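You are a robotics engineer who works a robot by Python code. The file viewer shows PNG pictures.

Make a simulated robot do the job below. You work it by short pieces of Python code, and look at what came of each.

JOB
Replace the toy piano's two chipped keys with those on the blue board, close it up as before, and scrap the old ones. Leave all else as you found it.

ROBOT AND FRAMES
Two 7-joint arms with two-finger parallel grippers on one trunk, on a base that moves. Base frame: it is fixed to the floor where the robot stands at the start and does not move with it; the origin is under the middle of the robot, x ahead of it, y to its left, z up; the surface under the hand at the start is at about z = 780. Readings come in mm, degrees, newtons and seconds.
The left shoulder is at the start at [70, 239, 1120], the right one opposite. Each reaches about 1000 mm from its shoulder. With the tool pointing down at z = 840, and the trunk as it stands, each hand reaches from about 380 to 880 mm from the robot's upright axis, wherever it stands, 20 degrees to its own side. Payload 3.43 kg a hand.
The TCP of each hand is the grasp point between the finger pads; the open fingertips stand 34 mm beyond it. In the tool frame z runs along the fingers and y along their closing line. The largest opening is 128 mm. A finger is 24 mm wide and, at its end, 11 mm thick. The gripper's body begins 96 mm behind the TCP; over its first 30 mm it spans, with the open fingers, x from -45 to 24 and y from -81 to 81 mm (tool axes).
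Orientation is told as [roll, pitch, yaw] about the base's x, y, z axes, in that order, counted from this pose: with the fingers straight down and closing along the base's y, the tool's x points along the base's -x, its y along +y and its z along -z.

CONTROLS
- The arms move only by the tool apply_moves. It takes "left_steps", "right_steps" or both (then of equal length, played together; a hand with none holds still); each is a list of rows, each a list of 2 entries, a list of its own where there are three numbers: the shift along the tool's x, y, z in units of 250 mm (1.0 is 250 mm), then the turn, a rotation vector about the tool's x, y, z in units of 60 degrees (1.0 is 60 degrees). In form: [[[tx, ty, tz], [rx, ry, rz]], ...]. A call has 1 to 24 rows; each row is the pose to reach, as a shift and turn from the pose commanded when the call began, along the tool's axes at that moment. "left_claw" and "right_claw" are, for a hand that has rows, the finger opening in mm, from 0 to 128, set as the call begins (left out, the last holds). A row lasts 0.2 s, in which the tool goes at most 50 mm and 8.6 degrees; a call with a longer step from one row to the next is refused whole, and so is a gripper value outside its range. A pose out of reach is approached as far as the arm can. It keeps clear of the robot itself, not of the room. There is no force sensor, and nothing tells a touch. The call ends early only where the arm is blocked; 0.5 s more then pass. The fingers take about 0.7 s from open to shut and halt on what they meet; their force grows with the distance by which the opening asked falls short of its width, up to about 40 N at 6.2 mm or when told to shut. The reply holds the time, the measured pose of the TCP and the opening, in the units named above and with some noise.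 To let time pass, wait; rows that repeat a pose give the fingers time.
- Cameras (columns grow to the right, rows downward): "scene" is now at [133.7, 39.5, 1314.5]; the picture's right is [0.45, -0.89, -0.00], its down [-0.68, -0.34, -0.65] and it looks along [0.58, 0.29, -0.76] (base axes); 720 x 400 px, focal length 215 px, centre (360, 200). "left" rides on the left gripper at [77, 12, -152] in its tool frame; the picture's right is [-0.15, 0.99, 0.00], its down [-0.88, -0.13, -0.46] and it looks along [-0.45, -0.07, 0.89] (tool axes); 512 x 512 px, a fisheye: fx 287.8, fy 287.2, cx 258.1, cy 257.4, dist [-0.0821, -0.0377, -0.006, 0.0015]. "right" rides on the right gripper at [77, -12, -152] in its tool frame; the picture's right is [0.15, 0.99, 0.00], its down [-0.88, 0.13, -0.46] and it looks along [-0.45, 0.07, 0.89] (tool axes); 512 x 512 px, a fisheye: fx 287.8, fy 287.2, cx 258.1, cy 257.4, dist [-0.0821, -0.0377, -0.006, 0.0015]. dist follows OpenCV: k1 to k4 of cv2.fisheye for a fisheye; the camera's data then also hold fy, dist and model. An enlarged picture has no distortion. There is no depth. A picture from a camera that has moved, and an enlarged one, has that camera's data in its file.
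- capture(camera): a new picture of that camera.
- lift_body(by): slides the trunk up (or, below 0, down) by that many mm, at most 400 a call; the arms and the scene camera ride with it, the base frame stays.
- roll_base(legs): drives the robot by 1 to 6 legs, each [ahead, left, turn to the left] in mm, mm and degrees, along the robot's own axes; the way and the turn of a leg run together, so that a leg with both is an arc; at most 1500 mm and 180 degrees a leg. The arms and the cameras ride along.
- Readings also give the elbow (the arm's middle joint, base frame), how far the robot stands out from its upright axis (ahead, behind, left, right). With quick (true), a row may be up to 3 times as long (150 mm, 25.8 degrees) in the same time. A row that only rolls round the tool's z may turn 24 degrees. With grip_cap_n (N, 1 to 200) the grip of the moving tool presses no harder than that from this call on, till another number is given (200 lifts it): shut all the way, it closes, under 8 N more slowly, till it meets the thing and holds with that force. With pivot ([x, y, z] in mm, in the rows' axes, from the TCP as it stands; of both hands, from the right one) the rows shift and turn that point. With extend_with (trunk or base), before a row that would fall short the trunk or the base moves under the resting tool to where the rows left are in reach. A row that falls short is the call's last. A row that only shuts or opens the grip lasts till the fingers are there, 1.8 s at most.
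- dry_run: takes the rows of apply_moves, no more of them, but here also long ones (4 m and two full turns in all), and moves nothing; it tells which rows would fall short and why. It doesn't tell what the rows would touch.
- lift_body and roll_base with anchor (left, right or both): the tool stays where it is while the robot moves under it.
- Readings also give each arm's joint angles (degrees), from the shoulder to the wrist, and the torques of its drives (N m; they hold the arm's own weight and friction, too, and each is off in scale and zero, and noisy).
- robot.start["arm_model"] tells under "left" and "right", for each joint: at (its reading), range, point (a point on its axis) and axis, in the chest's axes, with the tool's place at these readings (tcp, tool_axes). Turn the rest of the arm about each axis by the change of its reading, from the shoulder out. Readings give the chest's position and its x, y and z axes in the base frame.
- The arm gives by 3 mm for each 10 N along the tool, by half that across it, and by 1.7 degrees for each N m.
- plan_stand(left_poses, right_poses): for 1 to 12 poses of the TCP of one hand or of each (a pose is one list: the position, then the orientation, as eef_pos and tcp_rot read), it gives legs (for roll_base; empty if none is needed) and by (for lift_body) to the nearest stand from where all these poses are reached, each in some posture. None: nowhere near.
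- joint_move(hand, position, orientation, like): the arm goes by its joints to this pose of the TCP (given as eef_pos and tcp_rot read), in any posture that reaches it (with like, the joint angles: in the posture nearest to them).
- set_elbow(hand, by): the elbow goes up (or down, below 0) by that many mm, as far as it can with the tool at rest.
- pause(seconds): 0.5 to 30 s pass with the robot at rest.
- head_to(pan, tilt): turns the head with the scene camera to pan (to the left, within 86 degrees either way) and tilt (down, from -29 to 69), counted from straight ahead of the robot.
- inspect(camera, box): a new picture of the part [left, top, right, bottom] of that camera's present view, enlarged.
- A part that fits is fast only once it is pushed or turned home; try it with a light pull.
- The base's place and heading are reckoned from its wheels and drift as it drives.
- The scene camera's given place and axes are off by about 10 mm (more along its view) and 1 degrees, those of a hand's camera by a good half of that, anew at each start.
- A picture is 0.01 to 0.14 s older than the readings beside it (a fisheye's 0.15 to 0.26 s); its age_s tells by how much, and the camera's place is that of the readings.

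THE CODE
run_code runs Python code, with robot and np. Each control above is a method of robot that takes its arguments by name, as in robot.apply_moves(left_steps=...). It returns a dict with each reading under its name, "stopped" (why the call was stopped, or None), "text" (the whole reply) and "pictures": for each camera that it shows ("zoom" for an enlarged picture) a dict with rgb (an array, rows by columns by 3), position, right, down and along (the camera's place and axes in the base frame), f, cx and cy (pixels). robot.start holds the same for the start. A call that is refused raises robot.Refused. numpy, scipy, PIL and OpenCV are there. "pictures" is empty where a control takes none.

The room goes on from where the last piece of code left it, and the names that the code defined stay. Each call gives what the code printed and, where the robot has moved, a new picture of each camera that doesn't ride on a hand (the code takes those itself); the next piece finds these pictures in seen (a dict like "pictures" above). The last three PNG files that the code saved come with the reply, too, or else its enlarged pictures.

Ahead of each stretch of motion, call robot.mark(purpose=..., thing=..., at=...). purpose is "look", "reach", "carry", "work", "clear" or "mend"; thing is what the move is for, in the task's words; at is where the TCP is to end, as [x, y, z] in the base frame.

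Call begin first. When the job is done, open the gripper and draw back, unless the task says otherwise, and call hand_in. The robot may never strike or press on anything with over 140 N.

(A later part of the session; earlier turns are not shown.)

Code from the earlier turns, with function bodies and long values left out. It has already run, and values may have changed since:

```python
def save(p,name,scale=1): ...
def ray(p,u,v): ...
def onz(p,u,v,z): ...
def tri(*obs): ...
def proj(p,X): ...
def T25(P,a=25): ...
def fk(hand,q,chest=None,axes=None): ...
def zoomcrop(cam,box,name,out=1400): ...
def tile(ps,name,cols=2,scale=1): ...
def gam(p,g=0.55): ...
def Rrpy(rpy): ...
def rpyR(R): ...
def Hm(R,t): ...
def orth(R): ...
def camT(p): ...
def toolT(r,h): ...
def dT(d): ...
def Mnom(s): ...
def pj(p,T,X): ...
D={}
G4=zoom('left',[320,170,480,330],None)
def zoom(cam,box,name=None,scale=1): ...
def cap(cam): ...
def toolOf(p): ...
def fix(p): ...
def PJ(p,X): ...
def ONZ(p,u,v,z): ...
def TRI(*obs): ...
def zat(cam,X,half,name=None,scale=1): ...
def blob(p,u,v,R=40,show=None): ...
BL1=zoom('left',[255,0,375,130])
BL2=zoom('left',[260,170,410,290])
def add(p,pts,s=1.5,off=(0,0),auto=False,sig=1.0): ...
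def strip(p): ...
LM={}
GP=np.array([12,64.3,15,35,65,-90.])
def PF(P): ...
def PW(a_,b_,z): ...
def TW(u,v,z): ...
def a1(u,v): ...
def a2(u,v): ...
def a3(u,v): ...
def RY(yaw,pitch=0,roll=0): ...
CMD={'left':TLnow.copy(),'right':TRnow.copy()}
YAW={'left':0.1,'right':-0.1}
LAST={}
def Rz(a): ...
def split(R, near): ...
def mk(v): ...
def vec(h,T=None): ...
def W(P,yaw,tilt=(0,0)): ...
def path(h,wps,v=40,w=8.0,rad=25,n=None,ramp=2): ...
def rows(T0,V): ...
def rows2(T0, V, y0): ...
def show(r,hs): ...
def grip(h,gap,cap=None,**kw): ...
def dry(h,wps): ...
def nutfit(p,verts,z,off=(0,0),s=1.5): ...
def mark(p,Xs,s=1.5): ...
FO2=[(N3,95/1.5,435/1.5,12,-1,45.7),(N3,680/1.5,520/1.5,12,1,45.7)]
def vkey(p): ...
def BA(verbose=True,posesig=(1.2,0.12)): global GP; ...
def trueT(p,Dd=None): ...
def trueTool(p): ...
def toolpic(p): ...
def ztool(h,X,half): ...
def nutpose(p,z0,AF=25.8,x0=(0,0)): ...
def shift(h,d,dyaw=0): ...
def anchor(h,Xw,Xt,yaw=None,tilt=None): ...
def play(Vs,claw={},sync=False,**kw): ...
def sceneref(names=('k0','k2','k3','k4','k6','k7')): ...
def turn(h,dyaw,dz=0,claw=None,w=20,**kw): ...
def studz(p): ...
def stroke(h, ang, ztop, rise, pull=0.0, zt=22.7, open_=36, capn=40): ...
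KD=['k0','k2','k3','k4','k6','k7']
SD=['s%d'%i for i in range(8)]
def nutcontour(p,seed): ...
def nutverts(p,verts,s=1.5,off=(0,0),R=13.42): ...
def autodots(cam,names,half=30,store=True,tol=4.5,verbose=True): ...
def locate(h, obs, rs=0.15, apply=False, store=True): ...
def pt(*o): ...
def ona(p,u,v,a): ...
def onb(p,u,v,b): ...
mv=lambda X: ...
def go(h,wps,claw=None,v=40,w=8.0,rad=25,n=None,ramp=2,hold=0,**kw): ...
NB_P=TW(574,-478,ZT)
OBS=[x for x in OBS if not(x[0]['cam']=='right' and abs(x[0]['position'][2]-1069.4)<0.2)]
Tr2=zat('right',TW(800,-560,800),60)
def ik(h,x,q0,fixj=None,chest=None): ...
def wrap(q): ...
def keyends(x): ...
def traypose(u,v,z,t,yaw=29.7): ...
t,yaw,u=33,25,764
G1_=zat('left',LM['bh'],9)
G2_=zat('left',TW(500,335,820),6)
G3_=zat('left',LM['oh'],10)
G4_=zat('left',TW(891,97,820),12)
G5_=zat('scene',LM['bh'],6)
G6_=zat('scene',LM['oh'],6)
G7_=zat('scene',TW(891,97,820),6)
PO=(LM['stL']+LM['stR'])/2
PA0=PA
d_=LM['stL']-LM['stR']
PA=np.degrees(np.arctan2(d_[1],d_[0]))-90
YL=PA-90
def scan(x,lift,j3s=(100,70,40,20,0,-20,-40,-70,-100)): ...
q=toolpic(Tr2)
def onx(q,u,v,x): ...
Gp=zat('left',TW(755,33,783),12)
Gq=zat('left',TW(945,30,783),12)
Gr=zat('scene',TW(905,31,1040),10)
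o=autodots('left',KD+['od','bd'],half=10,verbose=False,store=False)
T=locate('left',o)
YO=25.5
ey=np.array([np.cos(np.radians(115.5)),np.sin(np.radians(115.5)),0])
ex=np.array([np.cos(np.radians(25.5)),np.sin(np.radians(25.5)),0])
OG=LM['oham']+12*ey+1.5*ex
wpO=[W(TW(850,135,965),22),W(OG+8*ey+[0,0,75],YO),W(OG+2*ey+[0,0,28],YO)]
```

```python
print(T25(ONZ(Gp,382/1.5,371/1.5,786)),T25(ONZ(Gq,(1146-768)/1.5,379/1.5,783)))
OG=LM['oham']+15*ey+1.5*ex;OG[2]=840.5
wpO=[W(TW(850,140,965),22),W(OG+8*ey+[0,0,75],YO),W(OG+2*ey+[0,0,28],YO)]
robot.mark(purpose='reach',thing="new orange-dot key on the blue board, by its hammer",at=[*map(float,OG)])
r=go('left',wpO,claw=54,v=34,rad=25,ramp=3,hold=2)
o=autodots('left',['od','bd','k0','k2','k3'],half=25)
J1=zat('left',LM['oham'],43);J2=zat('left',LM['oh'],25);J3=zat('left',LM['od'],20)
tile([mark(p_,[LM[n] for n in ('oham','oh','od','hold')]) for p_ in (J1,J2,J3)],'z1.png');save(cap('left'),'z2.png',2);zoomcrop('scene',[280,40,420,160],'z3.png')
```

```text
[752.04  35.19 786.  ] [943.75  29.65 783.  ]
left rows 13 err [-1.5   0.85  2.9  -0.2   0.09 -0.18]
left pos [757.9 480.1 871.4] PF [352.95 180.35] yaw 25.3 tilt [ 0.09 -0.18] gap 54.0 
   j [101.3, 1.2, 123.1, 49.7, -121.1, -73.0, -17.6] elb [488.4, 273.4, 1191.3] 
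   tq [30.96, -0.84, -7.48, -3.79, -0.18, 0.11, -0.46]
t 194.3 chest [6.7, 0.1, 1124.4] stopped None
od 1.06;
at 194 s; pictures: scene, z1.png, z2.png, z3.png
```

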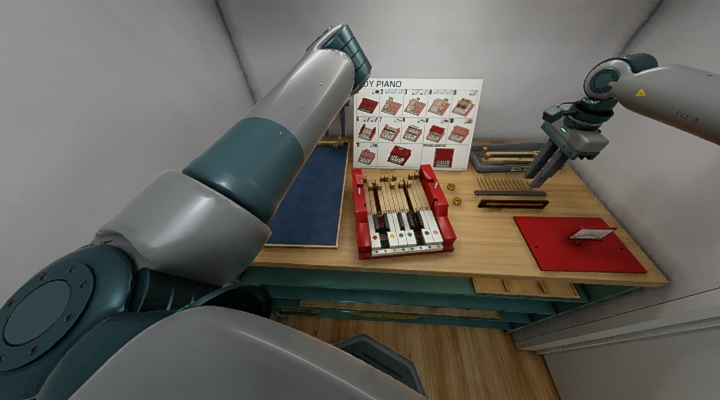

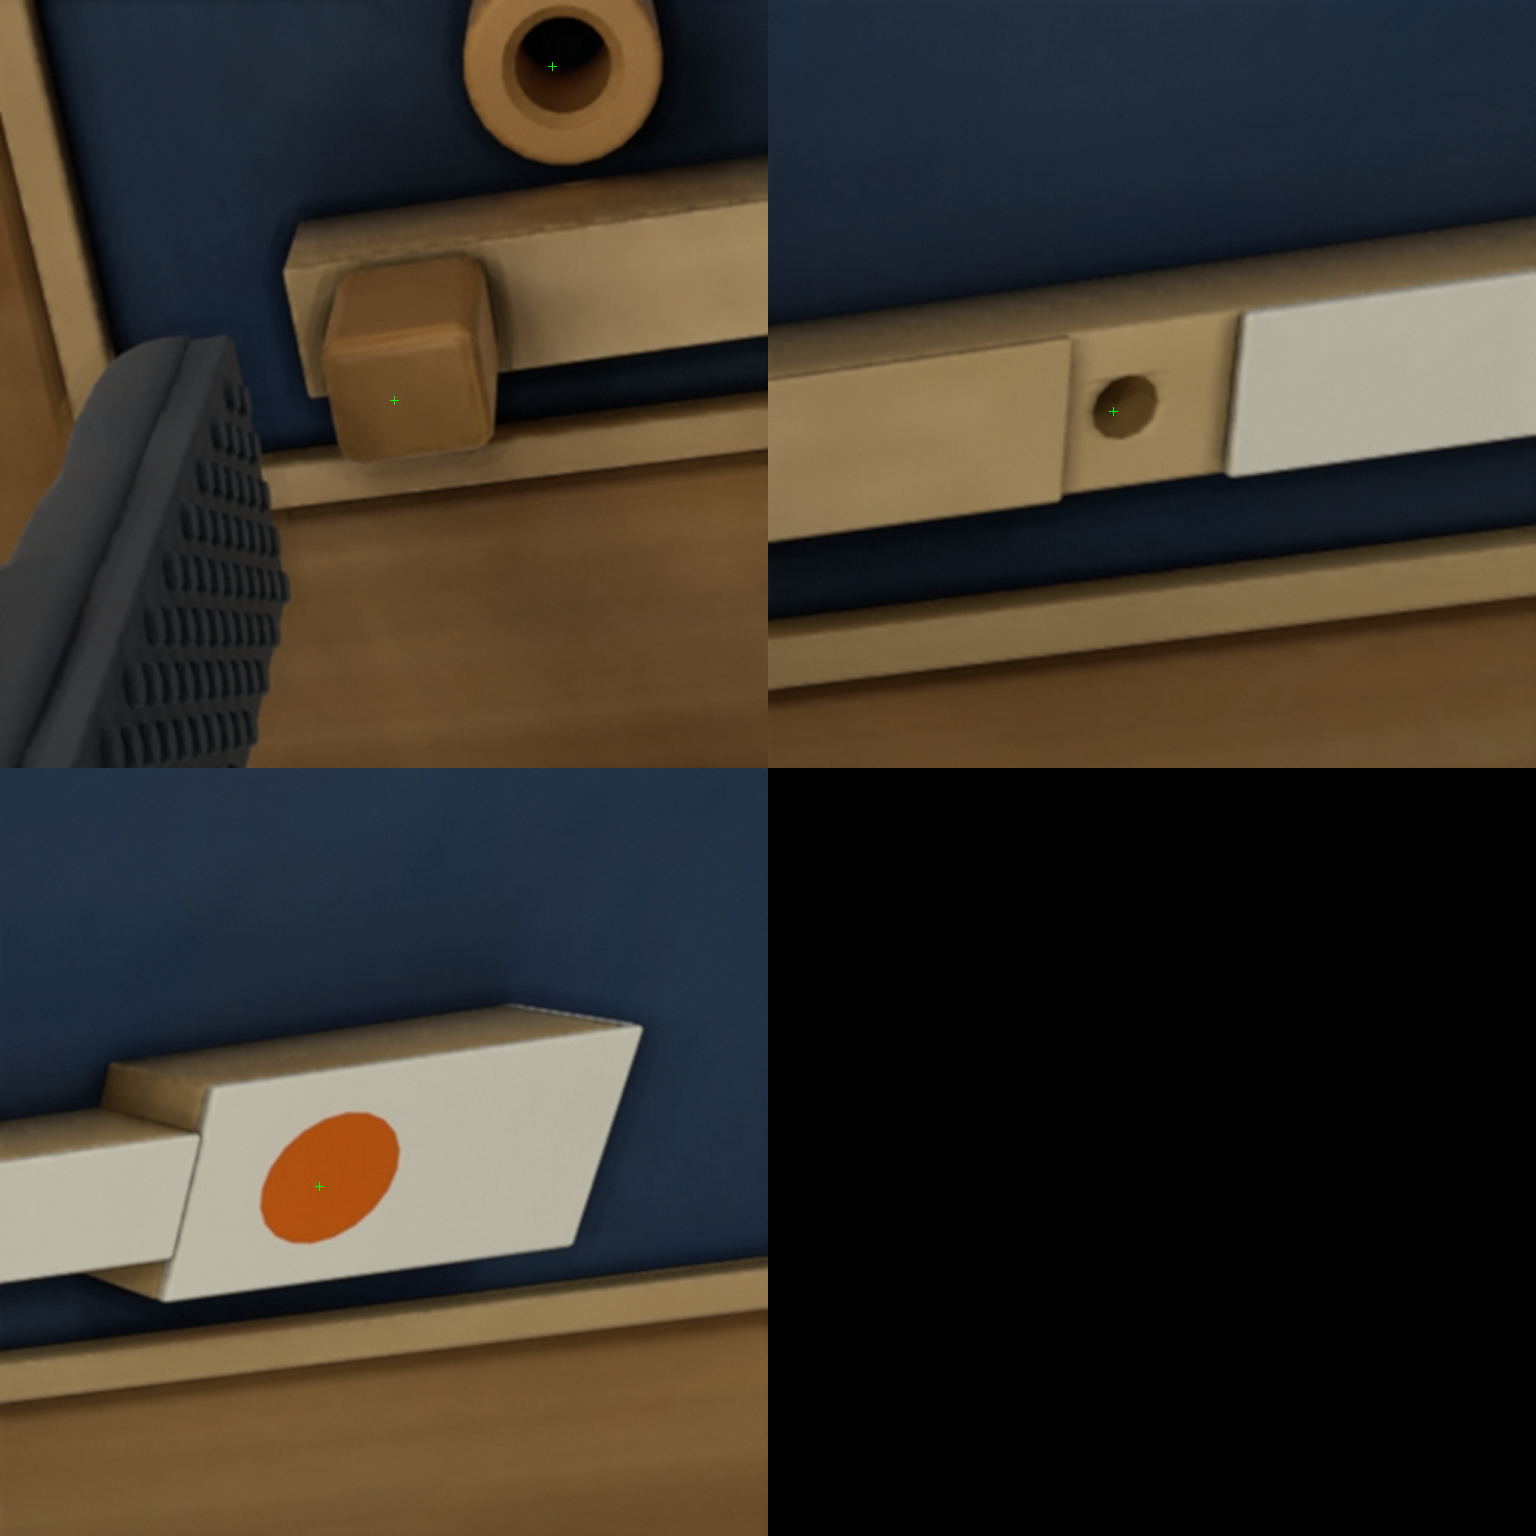

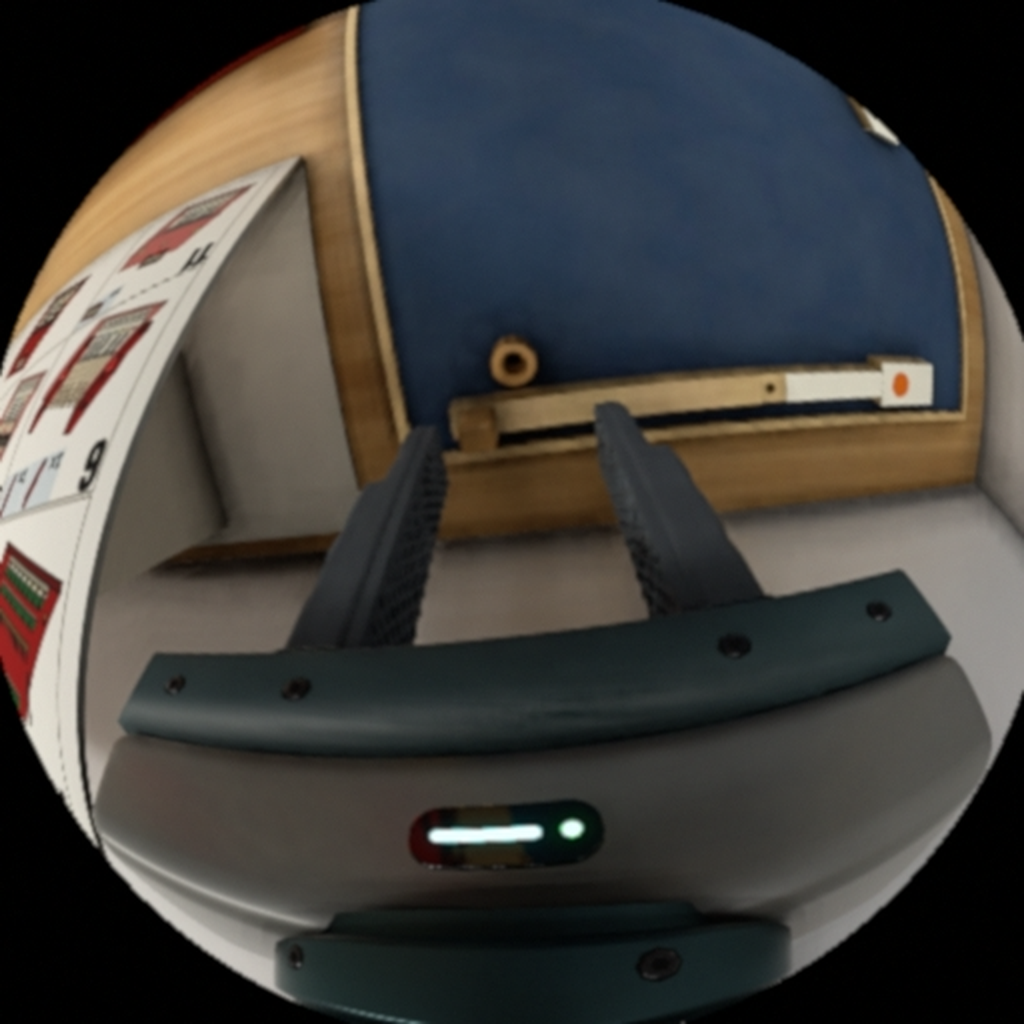

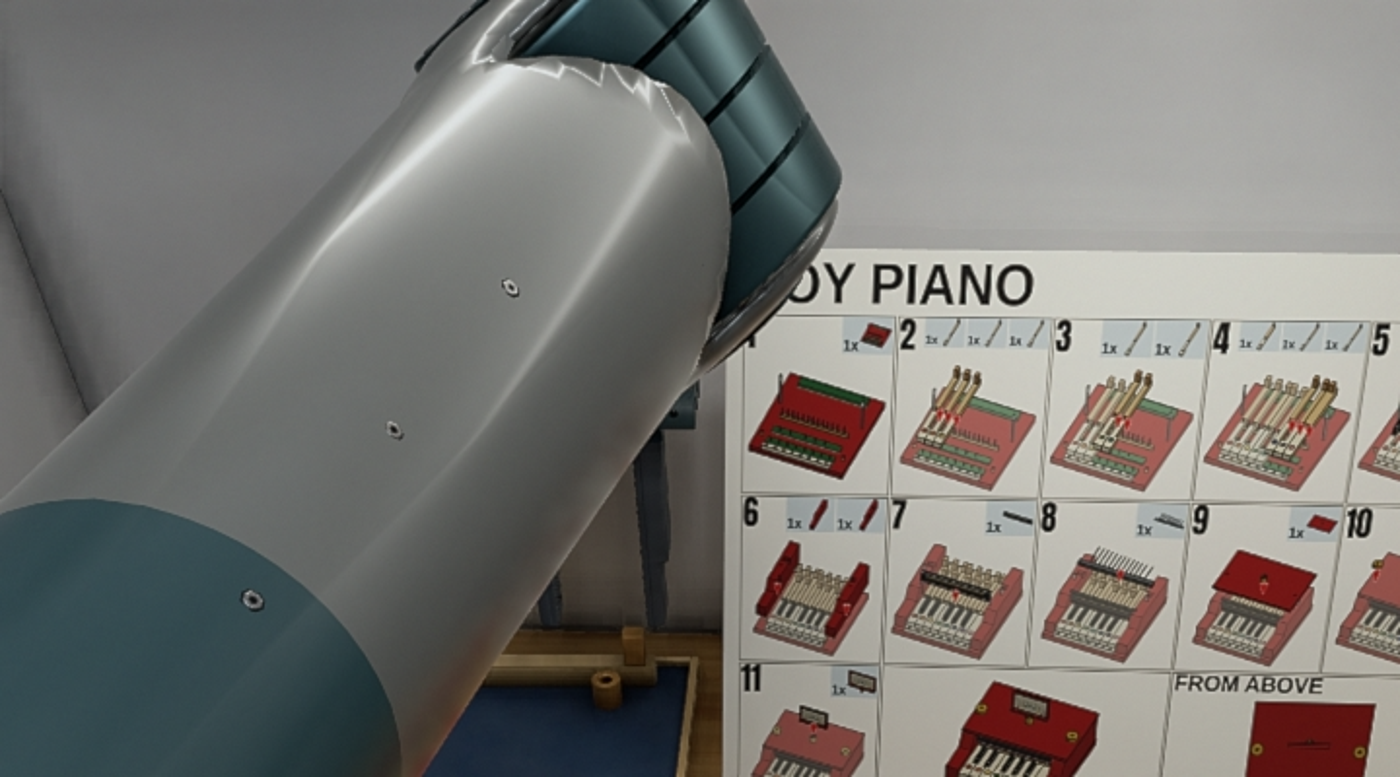

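```python
add(J1,dict(hold=(563,66)));add(J1,dict(oham=(405,397)),sig=3);add(J2,dict(oh=(1125,406)),1.5,(768,0))
FO2+=[(J1,228/1.5,337/1.5,12,-1,54.0),(J1,290/1.5,592/1.5,-12,-1,54.0)]
BA(verbose=False);print(D,GP)
T=locate('left',[x for x in OBS if vkey(x[0])==vkey(J1)])
for n in ('oham','oh','od','hold'): print(n,LM[n],(np.linalg.inv(T)@np.append(LM[n],1))[:3])
d=LM['od']-LM['oham'];YO=np.degrees(np.arctan2(d[1],d[0]))-90;print(YO)
OG=LM['oham']+14.5*ey+1.5*ex;OG[2]=LM['oham'][2]+15.7
CMD['left']=T.copy()
r=go('left',[W(OG,YO)],v=10,hold=2)
J1=zat('left',LM['oham'],43);J2=zat('left',LM['oh'],25);o=autodots('left',['od'],half=25)
tile([mark(p_,[LM[n] for n in ('oham','oh','od','hold')]) for p_ in (J1,J2)],'z1.png');zoomcrop('scene',[300,110,380,160],'z3.png')
```

```text
{'left': array([-3.47,  6.2 , -2.88, -0.99,  0.47, -0.23]), 'right': array([ 1.16,  1.4 ,  8.33, -0.05, -0.21, -0.03]), 'scene': array([ -2.04,  -1.8 , -11.53,  -0.01,  -0.55,   0.42])} [  11.74   65.23   23.62   29.35   53.48 -106.03]
located [352.62 178.03 869.64] [25.39  0.08 -0.19] minus cmd (piano axes) [-1.14 -0.81  1.14] [-0.11  0.08 -0.19] res 0.05
oham [765.35 463.22 824.65] [  0.62 -16.09  44.99]
oh [709.98 578.92 801.83] [  1.1  112.17  67.79]
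od [674.67 653.08 803.51] [  1.19 194.32  66.09]
hold [738.   469.33 804.8 ] [22.78  1.16 64.75]
25.52908758029706
left rows 7 err [-0.36  1.14  2.45 -0.23  0.09 -0.18]
left pos [760.1 478.1 842.8] PF [353.75 177.49] yaw 25.3 tilt [ 0.09 -0.18] gap 54.0 
   j [98.6, 1.5, 123.1, 48.4, -119.5, -71.7, -17.3] elb [493.1, 279.4, 1169.5] 
   tq [30.53, 0.24, -7.14, -3.76, -0.18, 0.05, -0.5]
t 195.8 chest [6.8, 0.2, 1124.4] stopped None
od 1.04;
at 196 s; pictures: scene, z1.png, z3.png
```

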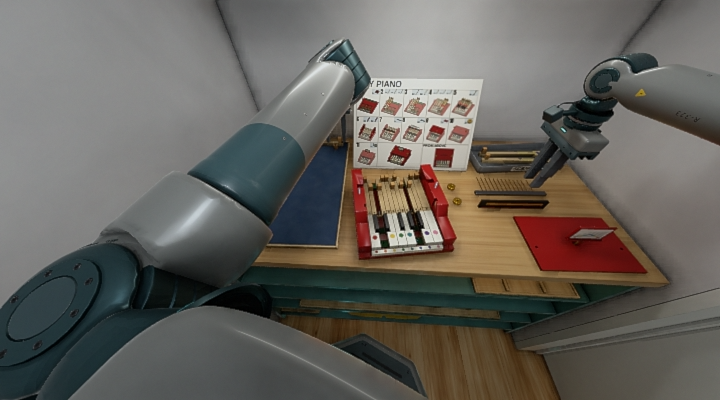

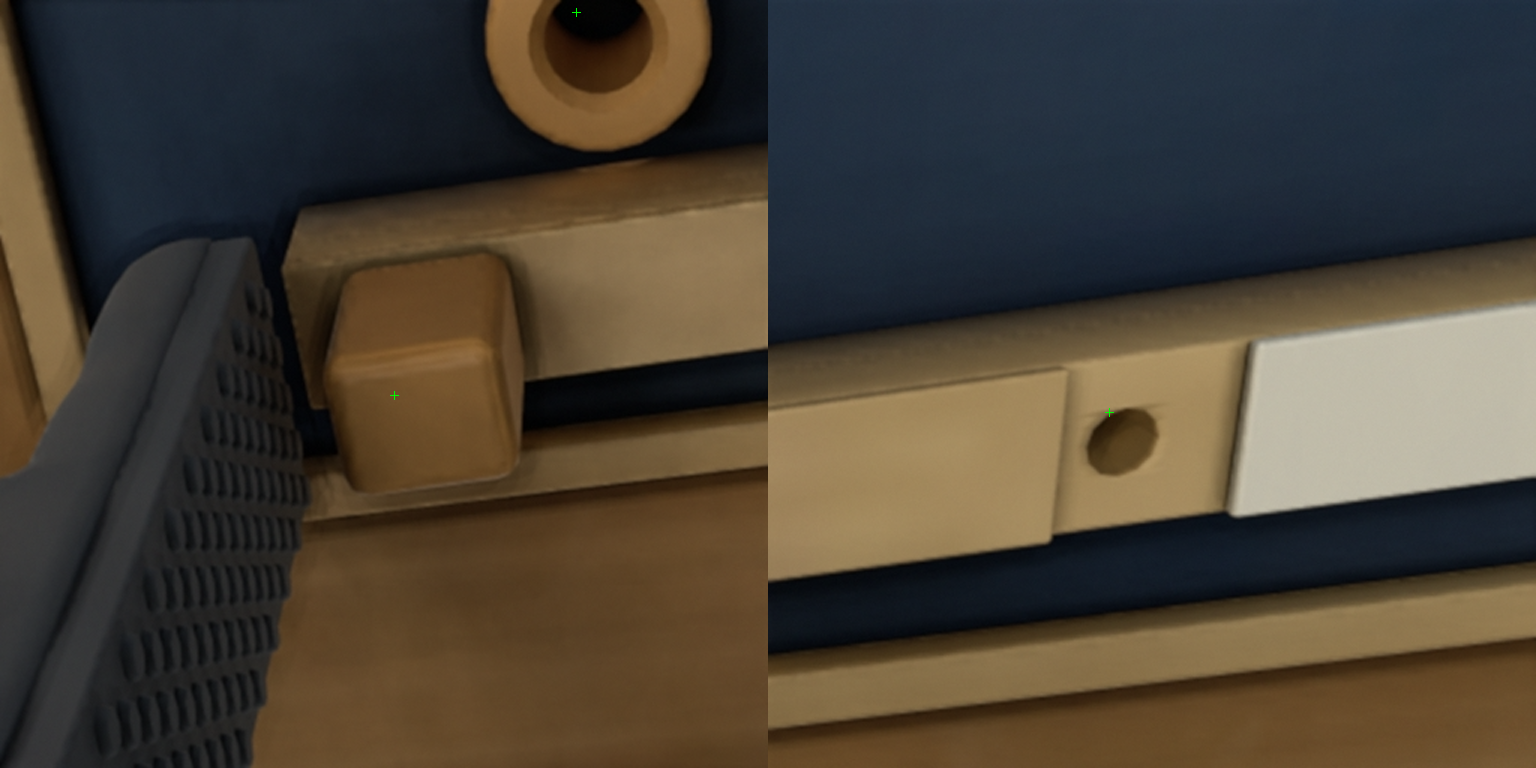

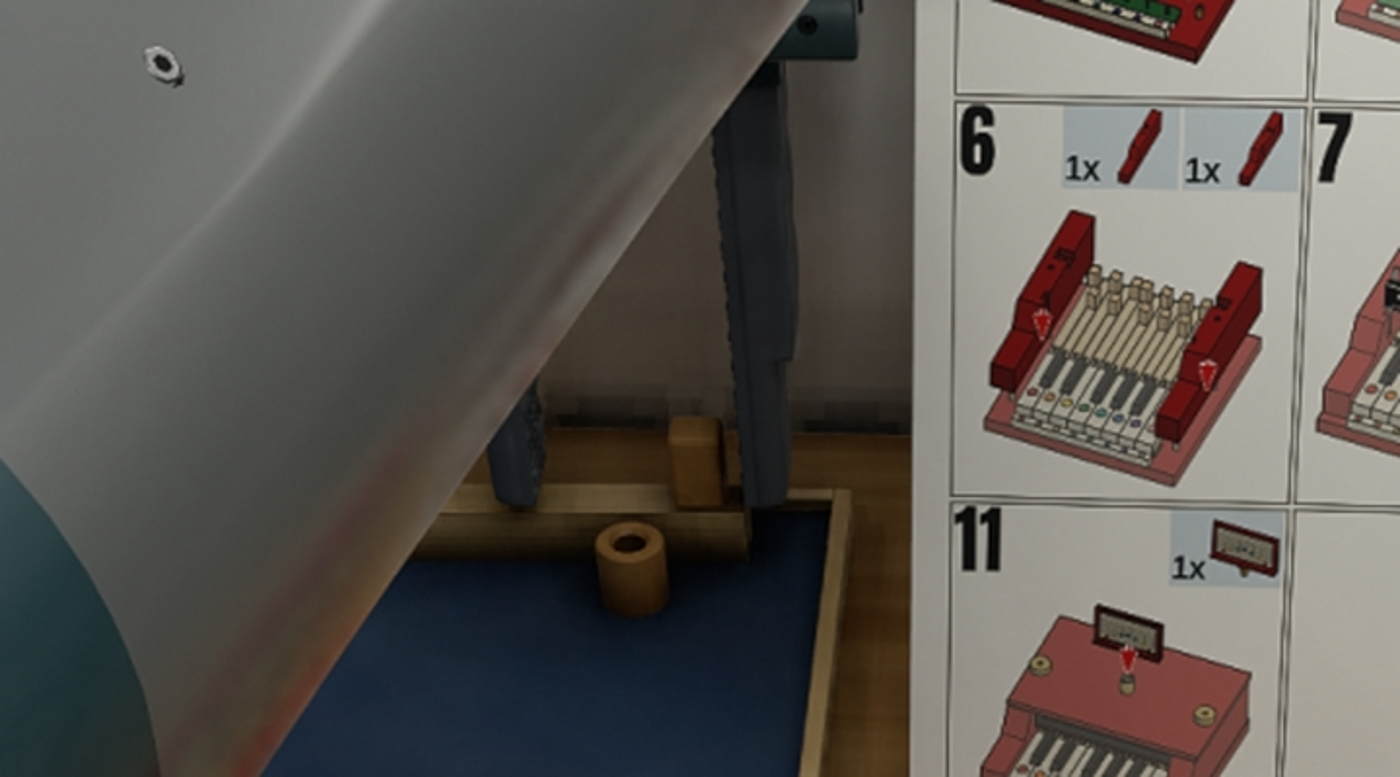

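```python
add(J1,dict(hold=(598,36)));add(J1,dict(oham=(422,422)),sig=3);add(J2,dict(oh=(1123,441)),1.5,(768,0))
T=locate('left',[x for x in OBS if vkey(x[0])==vkey(J1)])
ht=(np.linalg.inv(T)@np.append(LM['oham'],1))[:3];print(ht)
if 14.5<ht[2]<18 and abs(ht[0])<3:
    r=grip('left',0,30)
    def keypics(h,sg):
        return [ztool(h,[0,0,20],43),ztool(h,[0,sg*128,39],22),ztool(h,[0,sg*215,38],18)]
    KP=keypics('left',1);tile(KP,'z1.png',scale=1.5)
```

```text
located [353.19 176.9  841.34] [25.49  0.14 -0.14] minus cmd (piano axes) [-0.26  0.57  1.  ] [-0.04  0.14 -0.14] res 0.23
[  1.23 -15.05  16.68]
left rows 1 err [-0.36  1.74  2.05 -0.23 -0.04  0.31]
left pos [760.1 478.7 842.4] PF [354.07 178.  ] yaw 25.3 tilt [-0.04  0.31] gap 12.9 
   j [98.3, 1.9, 122.8, 47.4, -119.7, -72.5, -16.9] elb [496.5, 278.7, 1167.4] 
   tq [31.12, 0.25, -6.96, -3.72, -0.22, -0.02, -0.47]
t 197.5 chest [6.8, 0.1, 1124.3] stopped None
at 198 s; pictures: scene, z1.png
```

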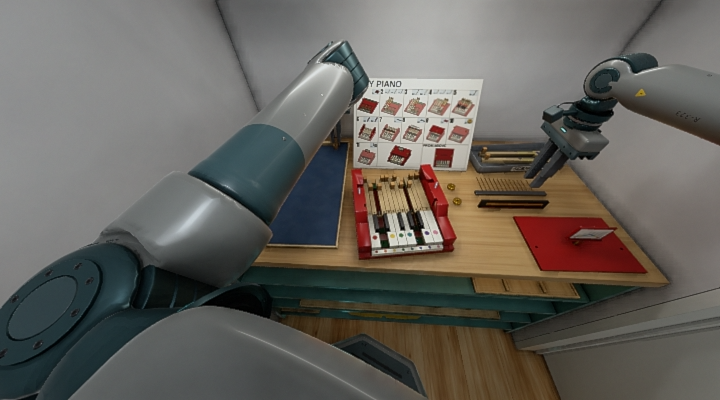

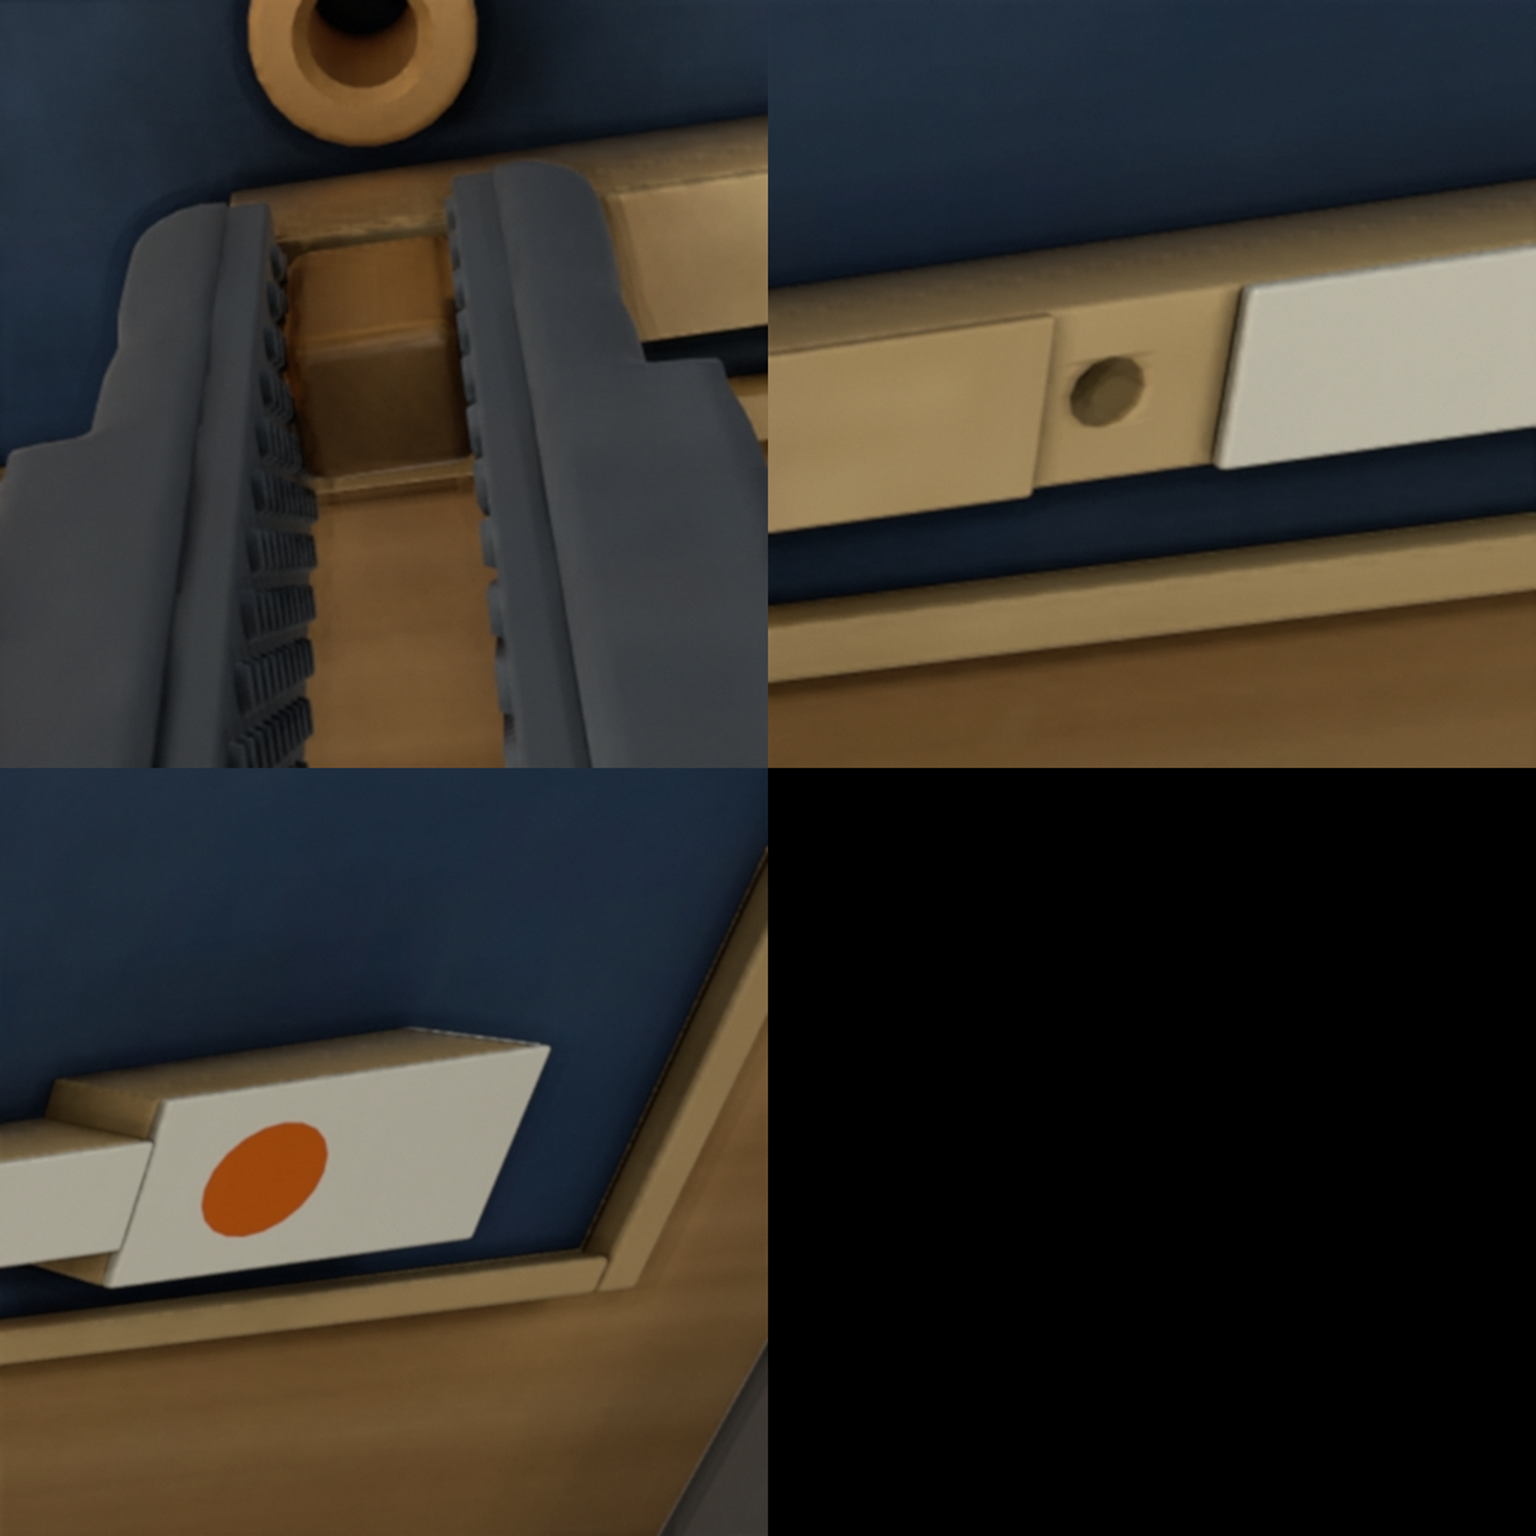

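```python
CMD['left'][:3,3]=T[:3,3]
robot.mark(purpose='carry',thing="new orange-dot key to its slot in the piano",at=[*map(float,PW(82.8,58.8,865))])
x0=vec('left');x1=x0.copy();x1[2]=885;x1[:3]+=3*ey
wp=[x1,W(TW(745,135,945),48)]
print(dry('left',wp))
r=go('left',wp,v=26,w=6,rad=25,ramp=3)
KP=keypics('left',1);tile(KP,'z1.png',scale=1.0)
r=robot.lift_body(by=325,anchor='left');print(r['text']);LAST.update(r)
```

```text
every row is in reach
left rows 11 err [-0.55  2.2  -0.2   0.   -0.22  0.06]
left pos [617.6 439.4 944.8] PF [212.46 220.39] yaw 48.0 tilt [-0.22  0.06] gap 12.9 
   j [117.4, -13.7, 121.8, 92.3, -117.8, -66.9, -17.4] elb [455.0, 165.7, 1301.8] 
   tq [27.05, -0.67, -10.61, -3.05, -0.12, 0.0, -0.56]
t 200.4 chest [6.0, -1.1, 1121.3] stopped None
t: 205.8
left_eef_pos: [618.0, 438.2, 944.2]
left_tcp_rot: [-0.1, 0.2, 48.0]
left_finger_gap: 12.9
left_joint angles: [88.9, -5.5, 135.2, 78.9, -99.3, -45.6, -22.1]
left_joint torques: [27.75, 1.14, -8.0, -2.25, -0.32, 0.02, -0.36]
left_elbow: [498.3, 219.0, 1416.8]
right_eef_pos: [723.6, -189.2, 1253.0]
right_tcp_rot: [0.1, -0.1, -64.8]
right_finger_gap: 24.0
right_joint angles: [97.6, 27.9, -96.3, 75.2, -83.2, 88.8, -68.3]
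right_joint torques: [30.21, -1.41, 10.23, -2.79, 0.16, -0.49, -0.43]
right_elbow: [460.0, -412.5, 1492.5]
trunk travel left (down, up): [-930.0, 10.0]
robot x, y, heading: [0.8, 3.0, -0.1]
stands out: [792.0, 299.0, 500.0, 490.0]
chest position: [7.6, -0.4, 1446.4]
chest axes: [[1.0, 0.0, -0.0051], [0.0, 1.0, 0.0001], [0.0051, -0.0001, 1.0]]
head pan, tilt: [26.9, 49.5]
at 206 s; pictures: scene, z1.png
```

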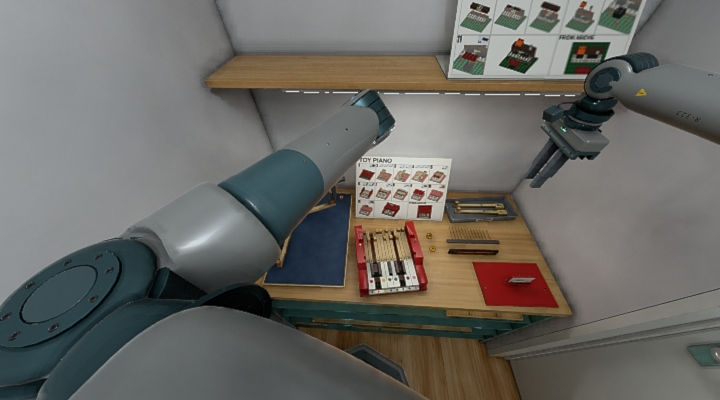

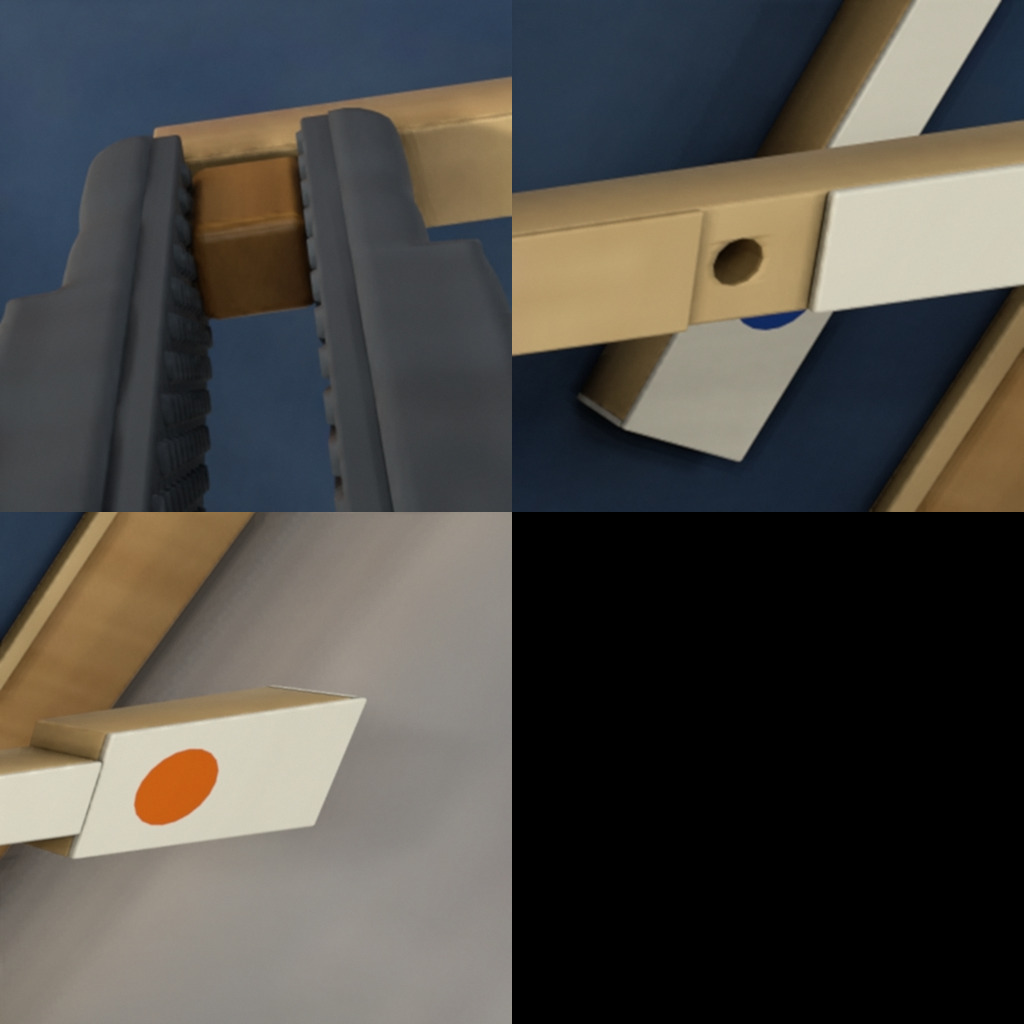

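```python
import inspect as _i
print({k:np.round(v,1) for k,v in LM.items()})
print(CMD, YAW)
p=cap('scene'); save(p['rgb'],'s.png') if False else None
```

```text
{'bd': array([498.7, 600.3, 804.1]), 'bh': array([423.3, 568. , 802.8]), 'hold': array([738. , 469.3, 804.8]), 'k0': array([403.5, 141.9, 827.6]), 'k2': array([428.5, 102.1, 827.6]), 'k3': array([441. ,  82.2, 827.6]), 'k4': array([453.5,  62.3, 827.6]), 'k6': array([478.4,  22.5, 827.6]), 'k7': array([490.9,   2.6, 827.6]), 'lBL': array([574.2, 305. , 875.9]), 'lBR': array([712. ,  86. , 875.6]), 'lFR': array([569. ,  -4.2, 875.9]), 'nL': array([495.1, 234.9, 890.3]), 'nR': array([614.5,  44.7, 889.8]), 'od': array([674.7, 653.1, 803.5]), 'oh': array([710. , 578.9, 801.8]), 's0': array([374.2, 123.4, 813.9]), 's1': array([386.4, 103.3, 813.7]), 's2': array([398.9,  83.6, 814.3]), 's3': array([412. ,  64. , 813.4]), 's4': array([424.2,  44. , 813.7]), 's5': array([436.4,  23.8, 813.5]), 's6': array([449.7,   4.3, 813.2]), 's7': array([462.6, -15.5, 813.2]), 'stBL': array([545.7, 186.8, 953.6]), 'stBR': array([592.9, 111.2, 953.7]), 'stFL': array([541.8, 184.4, 953.8]), 'stFR': array([589.2, 109. , 953.5]), 'ftB': array([345.5, 161. , 782.4]), 'ftT': array([345.8, 160.3, 799.4]), 'lFL': array([431. , 215.2, 876.2]), 'stL': array([495.1, 234.9, 887.4]), 'stR': array([614.3,  44.7, 887.4]), 'cLb': array([523. , 257.1, 868.1]), 'cLbi': array([533.8, 240.2, 867.4]), 'cLfi': array([519.4, 231. , 867.1]), 'cRb': array([646.8,  59.7, 867.6]), 'cRf': array([632.4,  51.1, 867.8]), 'cRfi': array([621.4,  68. , 867.7]), 'chL': array([430.7, 213.1, 867.9]), 'chR': array([566.8,  -4.2, 868. ]), 'sLb': array([464.1, 204.1, 868.3]), 'sLf': array([455. , 198.4, 868.2]), 'sRb': array([573.5,  29.9, 867.9]), 'sRf': array([564.1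,  24.4, 868.2]), 'cLf': array([508.7, 248.1, 868.2]), 'hA': array([644.2, 152.9, 848.4]), 'hAs': array([620.9, 122.3, 848.4]), 'hB': array([658.6, 130.1, 848.3]), 'hCs': array([555.8, 226.5, 848.4]), 'hD': array([593.5, 233.7, 848.6]), 'hDs': array([570.6, 202.7, 848.7]), 'hE': array([607.9, 209.8, 848.6]), 'hFs': array([592.3, 167.9, 848.6]), 'hG': array([630. , 175.6, 848.2]), 'hGs': array([606.6, 145.1, 848.3]), 'p1': array([477.9, 177.5, 832.2]), 'p10': array([543.2,  73.3, 832. ]), 'p11': array([550.4,  62. , 832.1]), 'p12': array([560.2,  46.3, 832.1]), 'p2': array([485.3, 165.6, 832.2]), 'p3': array([492.9, 153.7, 832.3]), 'p4': array([500.3, 141.8, 832.3]), 'p5': array([507.5, 130.2, 832.2]), 'p6': array([514.8, 118.8, 832.2]), 'p7': array([521.9, 107.5, 832.2]), 'p8': array([529. ,  96. , 832.3]), 'p9': array([536.1,  84.6, 832.1]), 'oham': array([765.3, 463.2, 824.6]), 'p0': array([470.6, 189.5, 832.4]), 'bham': array([306.7, 515.4, 825.3])}
{'left': array([[ -0.67,  -0.74,   0.  , 618.15],
       [ -0.74,   0.67,   0.  , 437.2 ],
       [  0.  ,   0.  ,  -1.  , 945.  ],
       [  0.  ,   0.  ,   0.  ,   1.  ]]), 'right': array([[  -0.42,    0.91,    0.  ,  722.23],
       [   0.91,    0.42,    0.  , -190.63],
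       [   0.  ,    0.  ,   -1.  ,  930.  ],
       [   0.  ,    0.  ,    0.  ,    1.  ]])} {'left': np.float64(48.0), 'right': np.float64(-65.0)}
at 206 s; pictures: none, as the robot has not moved
```

```python
p=cap('scene'); save(p,'s.png',2)
q=cap('left'); save(q,'l.png',2)
print({k:(np.round(v,2) if k!='rgb' else v.shape) for k,v in p.items() if k in('position','along','right','down','f')})
print(LAST.keys() if hasattr(LAST,'keys') else LAST)
```

```text
{'position': array([ 136.2,   39.3, 1641.4]), 'right': array([ 0.45, -0.89, -0.  ]), 'down': array([-0.68, -0.34, -0.65]), 'along': array([ 0.57,  0.29, -0.76]), 'f': np.float64(214.8)}
dict_keys(['stopped', 'text', 't', 'left_eef_pos', 'left_tcp_rot', 'left_finger_gap', 'left_joint angles', 'left_joint torques', 'left_elbow', 'right_eef_pos', 'right_tcp_rot', 'right_finger_gap', 'right_joint angles', 'right_joint torques', 'right_elbow', "right joints allow a turn about the tool's z of", 'trunk travel left (down, up)', 'robot x, y, heading', 'stands out', 'chest position', 'chest axes', 'head pan, tilt', 'pictures', "left joints allow a turn about the tool's z of"])
at 206 s; pictures: s.png, l.png
```

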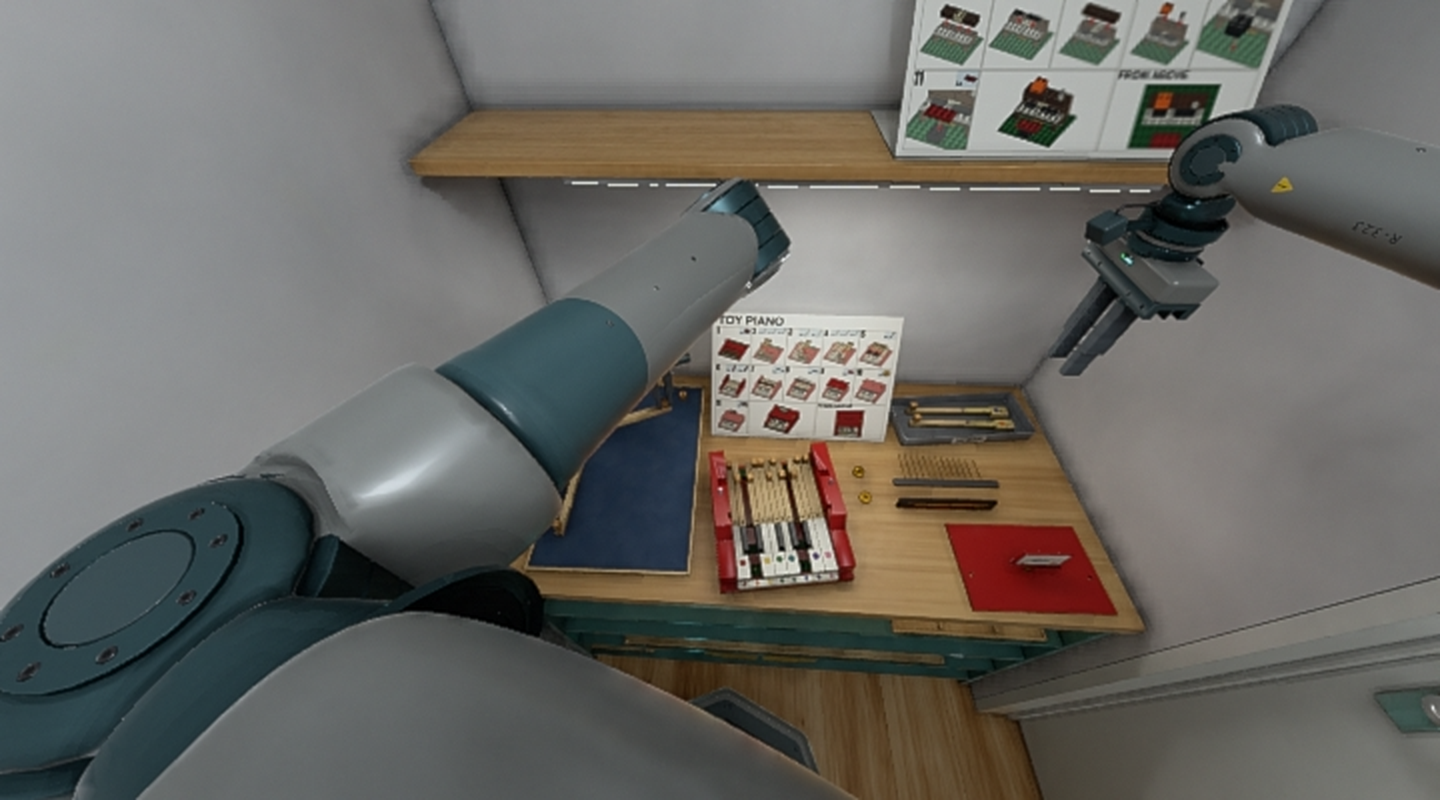

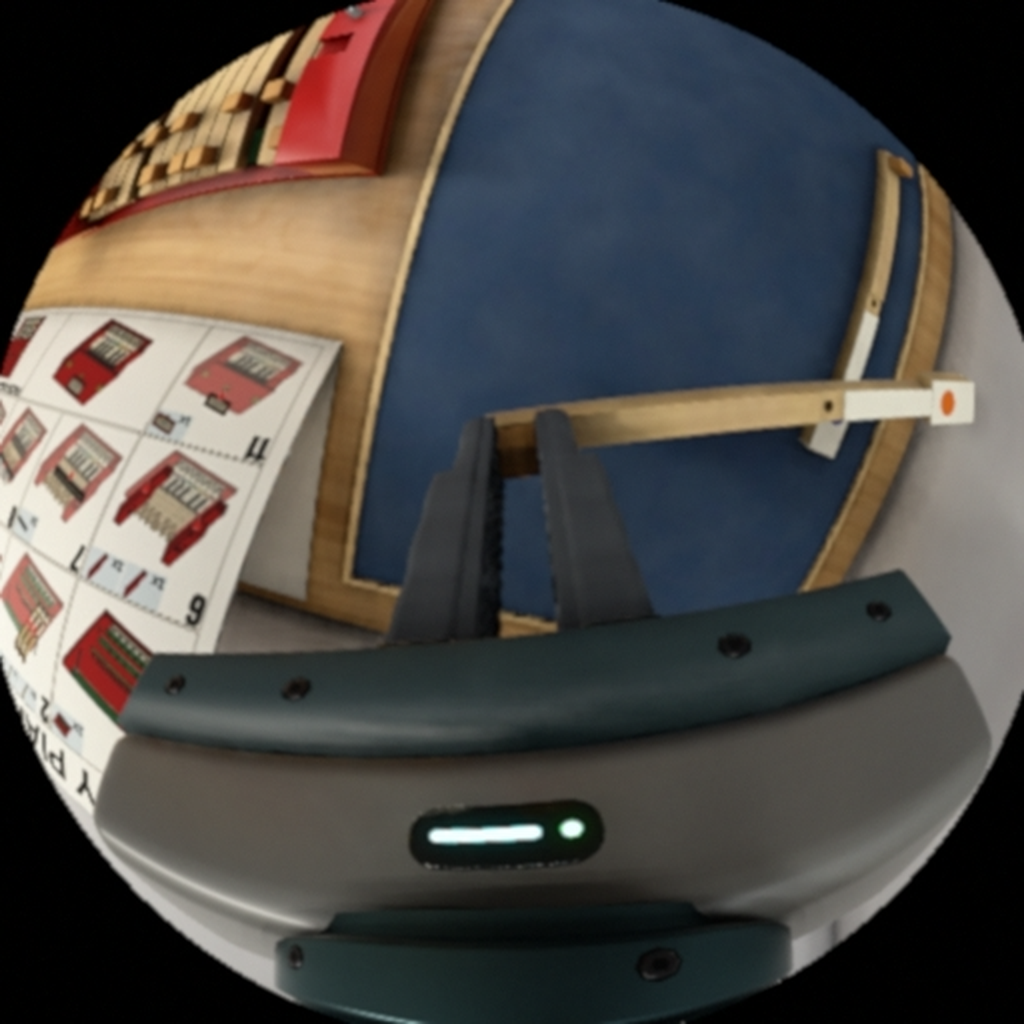

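```python
def onU(p,u,v,U):
    A=ONZ(p,u,v,1000.);B=ONZ(p,u,v,1300.);ua,ub=T25(A)[0],T25(B)[0]
    return A+(B-A)*(U-ua)/(ub-ua)
bk=onU(p,470/2,111/2,958);bk2=onU(p,870/2,111/2,958);print(T25(bk),T25(bk2))
for uv in [(412,160),(895,160)]:
    print(T25(ONZ(p,uv[0]/2,uv[1]/2,bk[2])))
print(LAST['text'])
ch=LAST['chest position']
q0=np.array(LAST['left_joint angles'])
P_,R_,pts=fk('left',q0,ch,LAST['chest axes'])
for x in pts: print(T25(x).round())
print('--- now');scan(vec('left'),325)
for nm,x in [('hover',W(PW(82.8,58.8,950),YL+180)),('seat',W(PW(82.8,58.8,865),YL+180)),('mid',W([600,330,950],85))]:
    print(nm);scan(x,325)
```

```text
[ 958.    432.91 1418.73] [ 958.   -234.6  1415.61]
[ 753.48  429.04 1418.73]
[ 750.81 -227.43 1418.73]
t: 205.8
left_eef_pos: [618.0, 438.2, 944.2]
left_tcp_rot: [-0.1, 0.2, 48.0]
left_finger_gap: 12.9
left_joint angles: [88.9, -5.5, 135.2, 78.9, -99.3, -45.6, -22.1]
left_joint torques: [27.75, 1.14, -8.0, -2.25, -0.32, 0.02, -0.36]
left_elbow: [498.3, 219.0, 1416.8]
right_eef_pos: [723.6, -189.2, 1253.0]
right_tcp_rot: [0.1, -0.1, -64.8]
right_finger_gap: 24.0
right_joint angles: [97.6, 27.9, -96.3, 75.2, -83.2, 88.8, -68.3]
right_joint torques: [30.21, -1.41, 10.23, -2.79, 0.16, -0.49, -0.43]
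right_elbow: [460.0, -412.5, 1492.5]
trunk travel left (down, up): [-930.0, 10.0]
robot x, y, heading: [0.8, 3.0, -0.1]
stands out: [792.0, 299.0, 500.0, 490.0]
chest position: [7.6, -0.4, 1446.4]
chest axes: [[1.0, 0.0, -0.0051], [0.0, 1.0, 0.0001], [0.0051, -0.0001, 1.0]]
head pan, tilt: [26.9, 49.5]
[ 135.  117. 1447.]
[ 167.  186. 1447.]
[ 277.  121. 1444.]
[ 547.  -11. 1415.]
[ 627.   23. 1343.]
[ 742.  138. 1183.]
[ 742.  138. 1128.]
--- now
   [ 70. -16. 100.  79. -73. -72. -20.] elbow [ 465.  155. 1297.] v -56.0
   [ 53. -14.  70.  79. -53. -91. -10.] elbow [ 413.  165. 1197.] v -25.0
   [  37.   -4.   40.   79.  -26. -106.    8.] elbow [ 350.  235. 1118.] v 65.0
   [  30.    8.   20.   79.   -3. -111.   25.] elbow [ 311.  314. 1096.] v 153.0
   [  28.   22.    0.   79.   20. -108.   44.] elbow [ 285.  401. 1109.] v 243.0
   [  30.   35.  -20.   79.   40. -100.   58.] elbow [ 279.  475. 1151.] v 312.0
   [ 37.  44. -40.  79.  54. -90.  67.] elbow [ 286.  522. 1202.] v 352.0
   [ 53.  51. -70.  79.  69. -76.  75.] elbow [ 310.  554. 1276.] v 372.0
   [  70.   52. -100.   79.   82.  -63.   78.] elbow [ 340.  558. 1342.] v 362.0
hover
   [ 51. -39.  70.  93. -60. -85.  72.] elbow [ 352.   -4. 1231.] v -153.0
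   [  34.  -29.   40.   93.  -43. -102.   85.] elbow [ 308.   51. 1141.] v -84.0
   [  27.  -17.   20.   93.  -25. -112.  100.] elbow [ 283.  128. 1089.] v -4.0
   [  24.   -1.    0.   93.   -1. -117.  122.] elbow [ 273.  234. 1066.] v 96.0
   [  27.   15.  -20.   93.   24. -113.  144.] elbow [ 285.  341. 1086.] v 189.0
   [  34.   27.  -40.   93.   42. -103.  160.] elbow [ 311.  419. 1137.] v 249.0
   [ 51.  37. -70.  93.  60. -86. 173.] elbow [ 356.  476. 1228.] v 281.0
   [  70.   39. -100.   93.   72.  -69. -179.] elbow [ 401.  483. 1319.] v 268.0
seat
   [ 62. -36. 100.  83. -69. -62.  68.] elbow [ 392.   15. 1270.] v -152.0
   [ 45. -35.  70.  83. -55. -78.  77.] elbow [ 340.   22. 1191.] v -124.0
   [ 30. -25.  40.  83. -37. -93.  91.] elbow [ 290.   75. 1115.] v -55.0
   [  23.  -15.   20.   83.  -21. -100.  105.] elbow [ 264.  143. 1073.] v 18.0
   [  21.   -1.    0.   83.   -1. -104.  122.] elbow [ 254.  235. 1056.] v 105.0
   [  23.   13.  -20.   83.   20. -101.  140.] elbow [ 265.  326. 1071.] v 184.0
   [ 30.  24. -40.  83.  36. -93. 154.] elbow [ 292.  396. 1111.] v 236.0
   [ 45.  33. -70.  83.  55. -79. 168.] elbow [ 344.  451. 1188.] v 263.0
   [  63.   35. -100.   83.   69.  -63.  177.] elbow [ 396.  458. 1268.] v 247.0
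mid
   [ 70. -29. 100.  90. -72. -71.  20.] elbow [ 434.   57. 1308.] v -131.0
   [ 52. -28.  70.  90. -57. -90.  29.] elbow [ 384.   66. 1209.] v -103.0
   [  35.  -17.   40.   90.  -35. -106.   45.] elbow [ 329.  133. 1119.] v -18.0
   [  28.   -4.   20.   90.  -14. -114.   63.] elbow [ 295.  218. 1079.] v 73.0
   [  25.   11.    0.   90.   11. -115.   85.] elbow [ 276.  324. 1077.] v 177.0
   [  28.   26.  -20.   90.   33. -107.  104.] elbow [ 278.  419. 1113.] v 262.0
   [ 35.  37. -40.  90.  49. -97. 116.] elbow [ 294.  483. 1169.] v 313.0
   [ 52.  46. -70.  90.  64. -81. 126.] elbow [ 328.  527. 1254.] v 339.0
   [  70.   47. -100.   90.   75.  -66.  132.] elbow [ 365.  532. 1333.] v 328.0
at 206 s; pictures: none, as the robot has not moved
```

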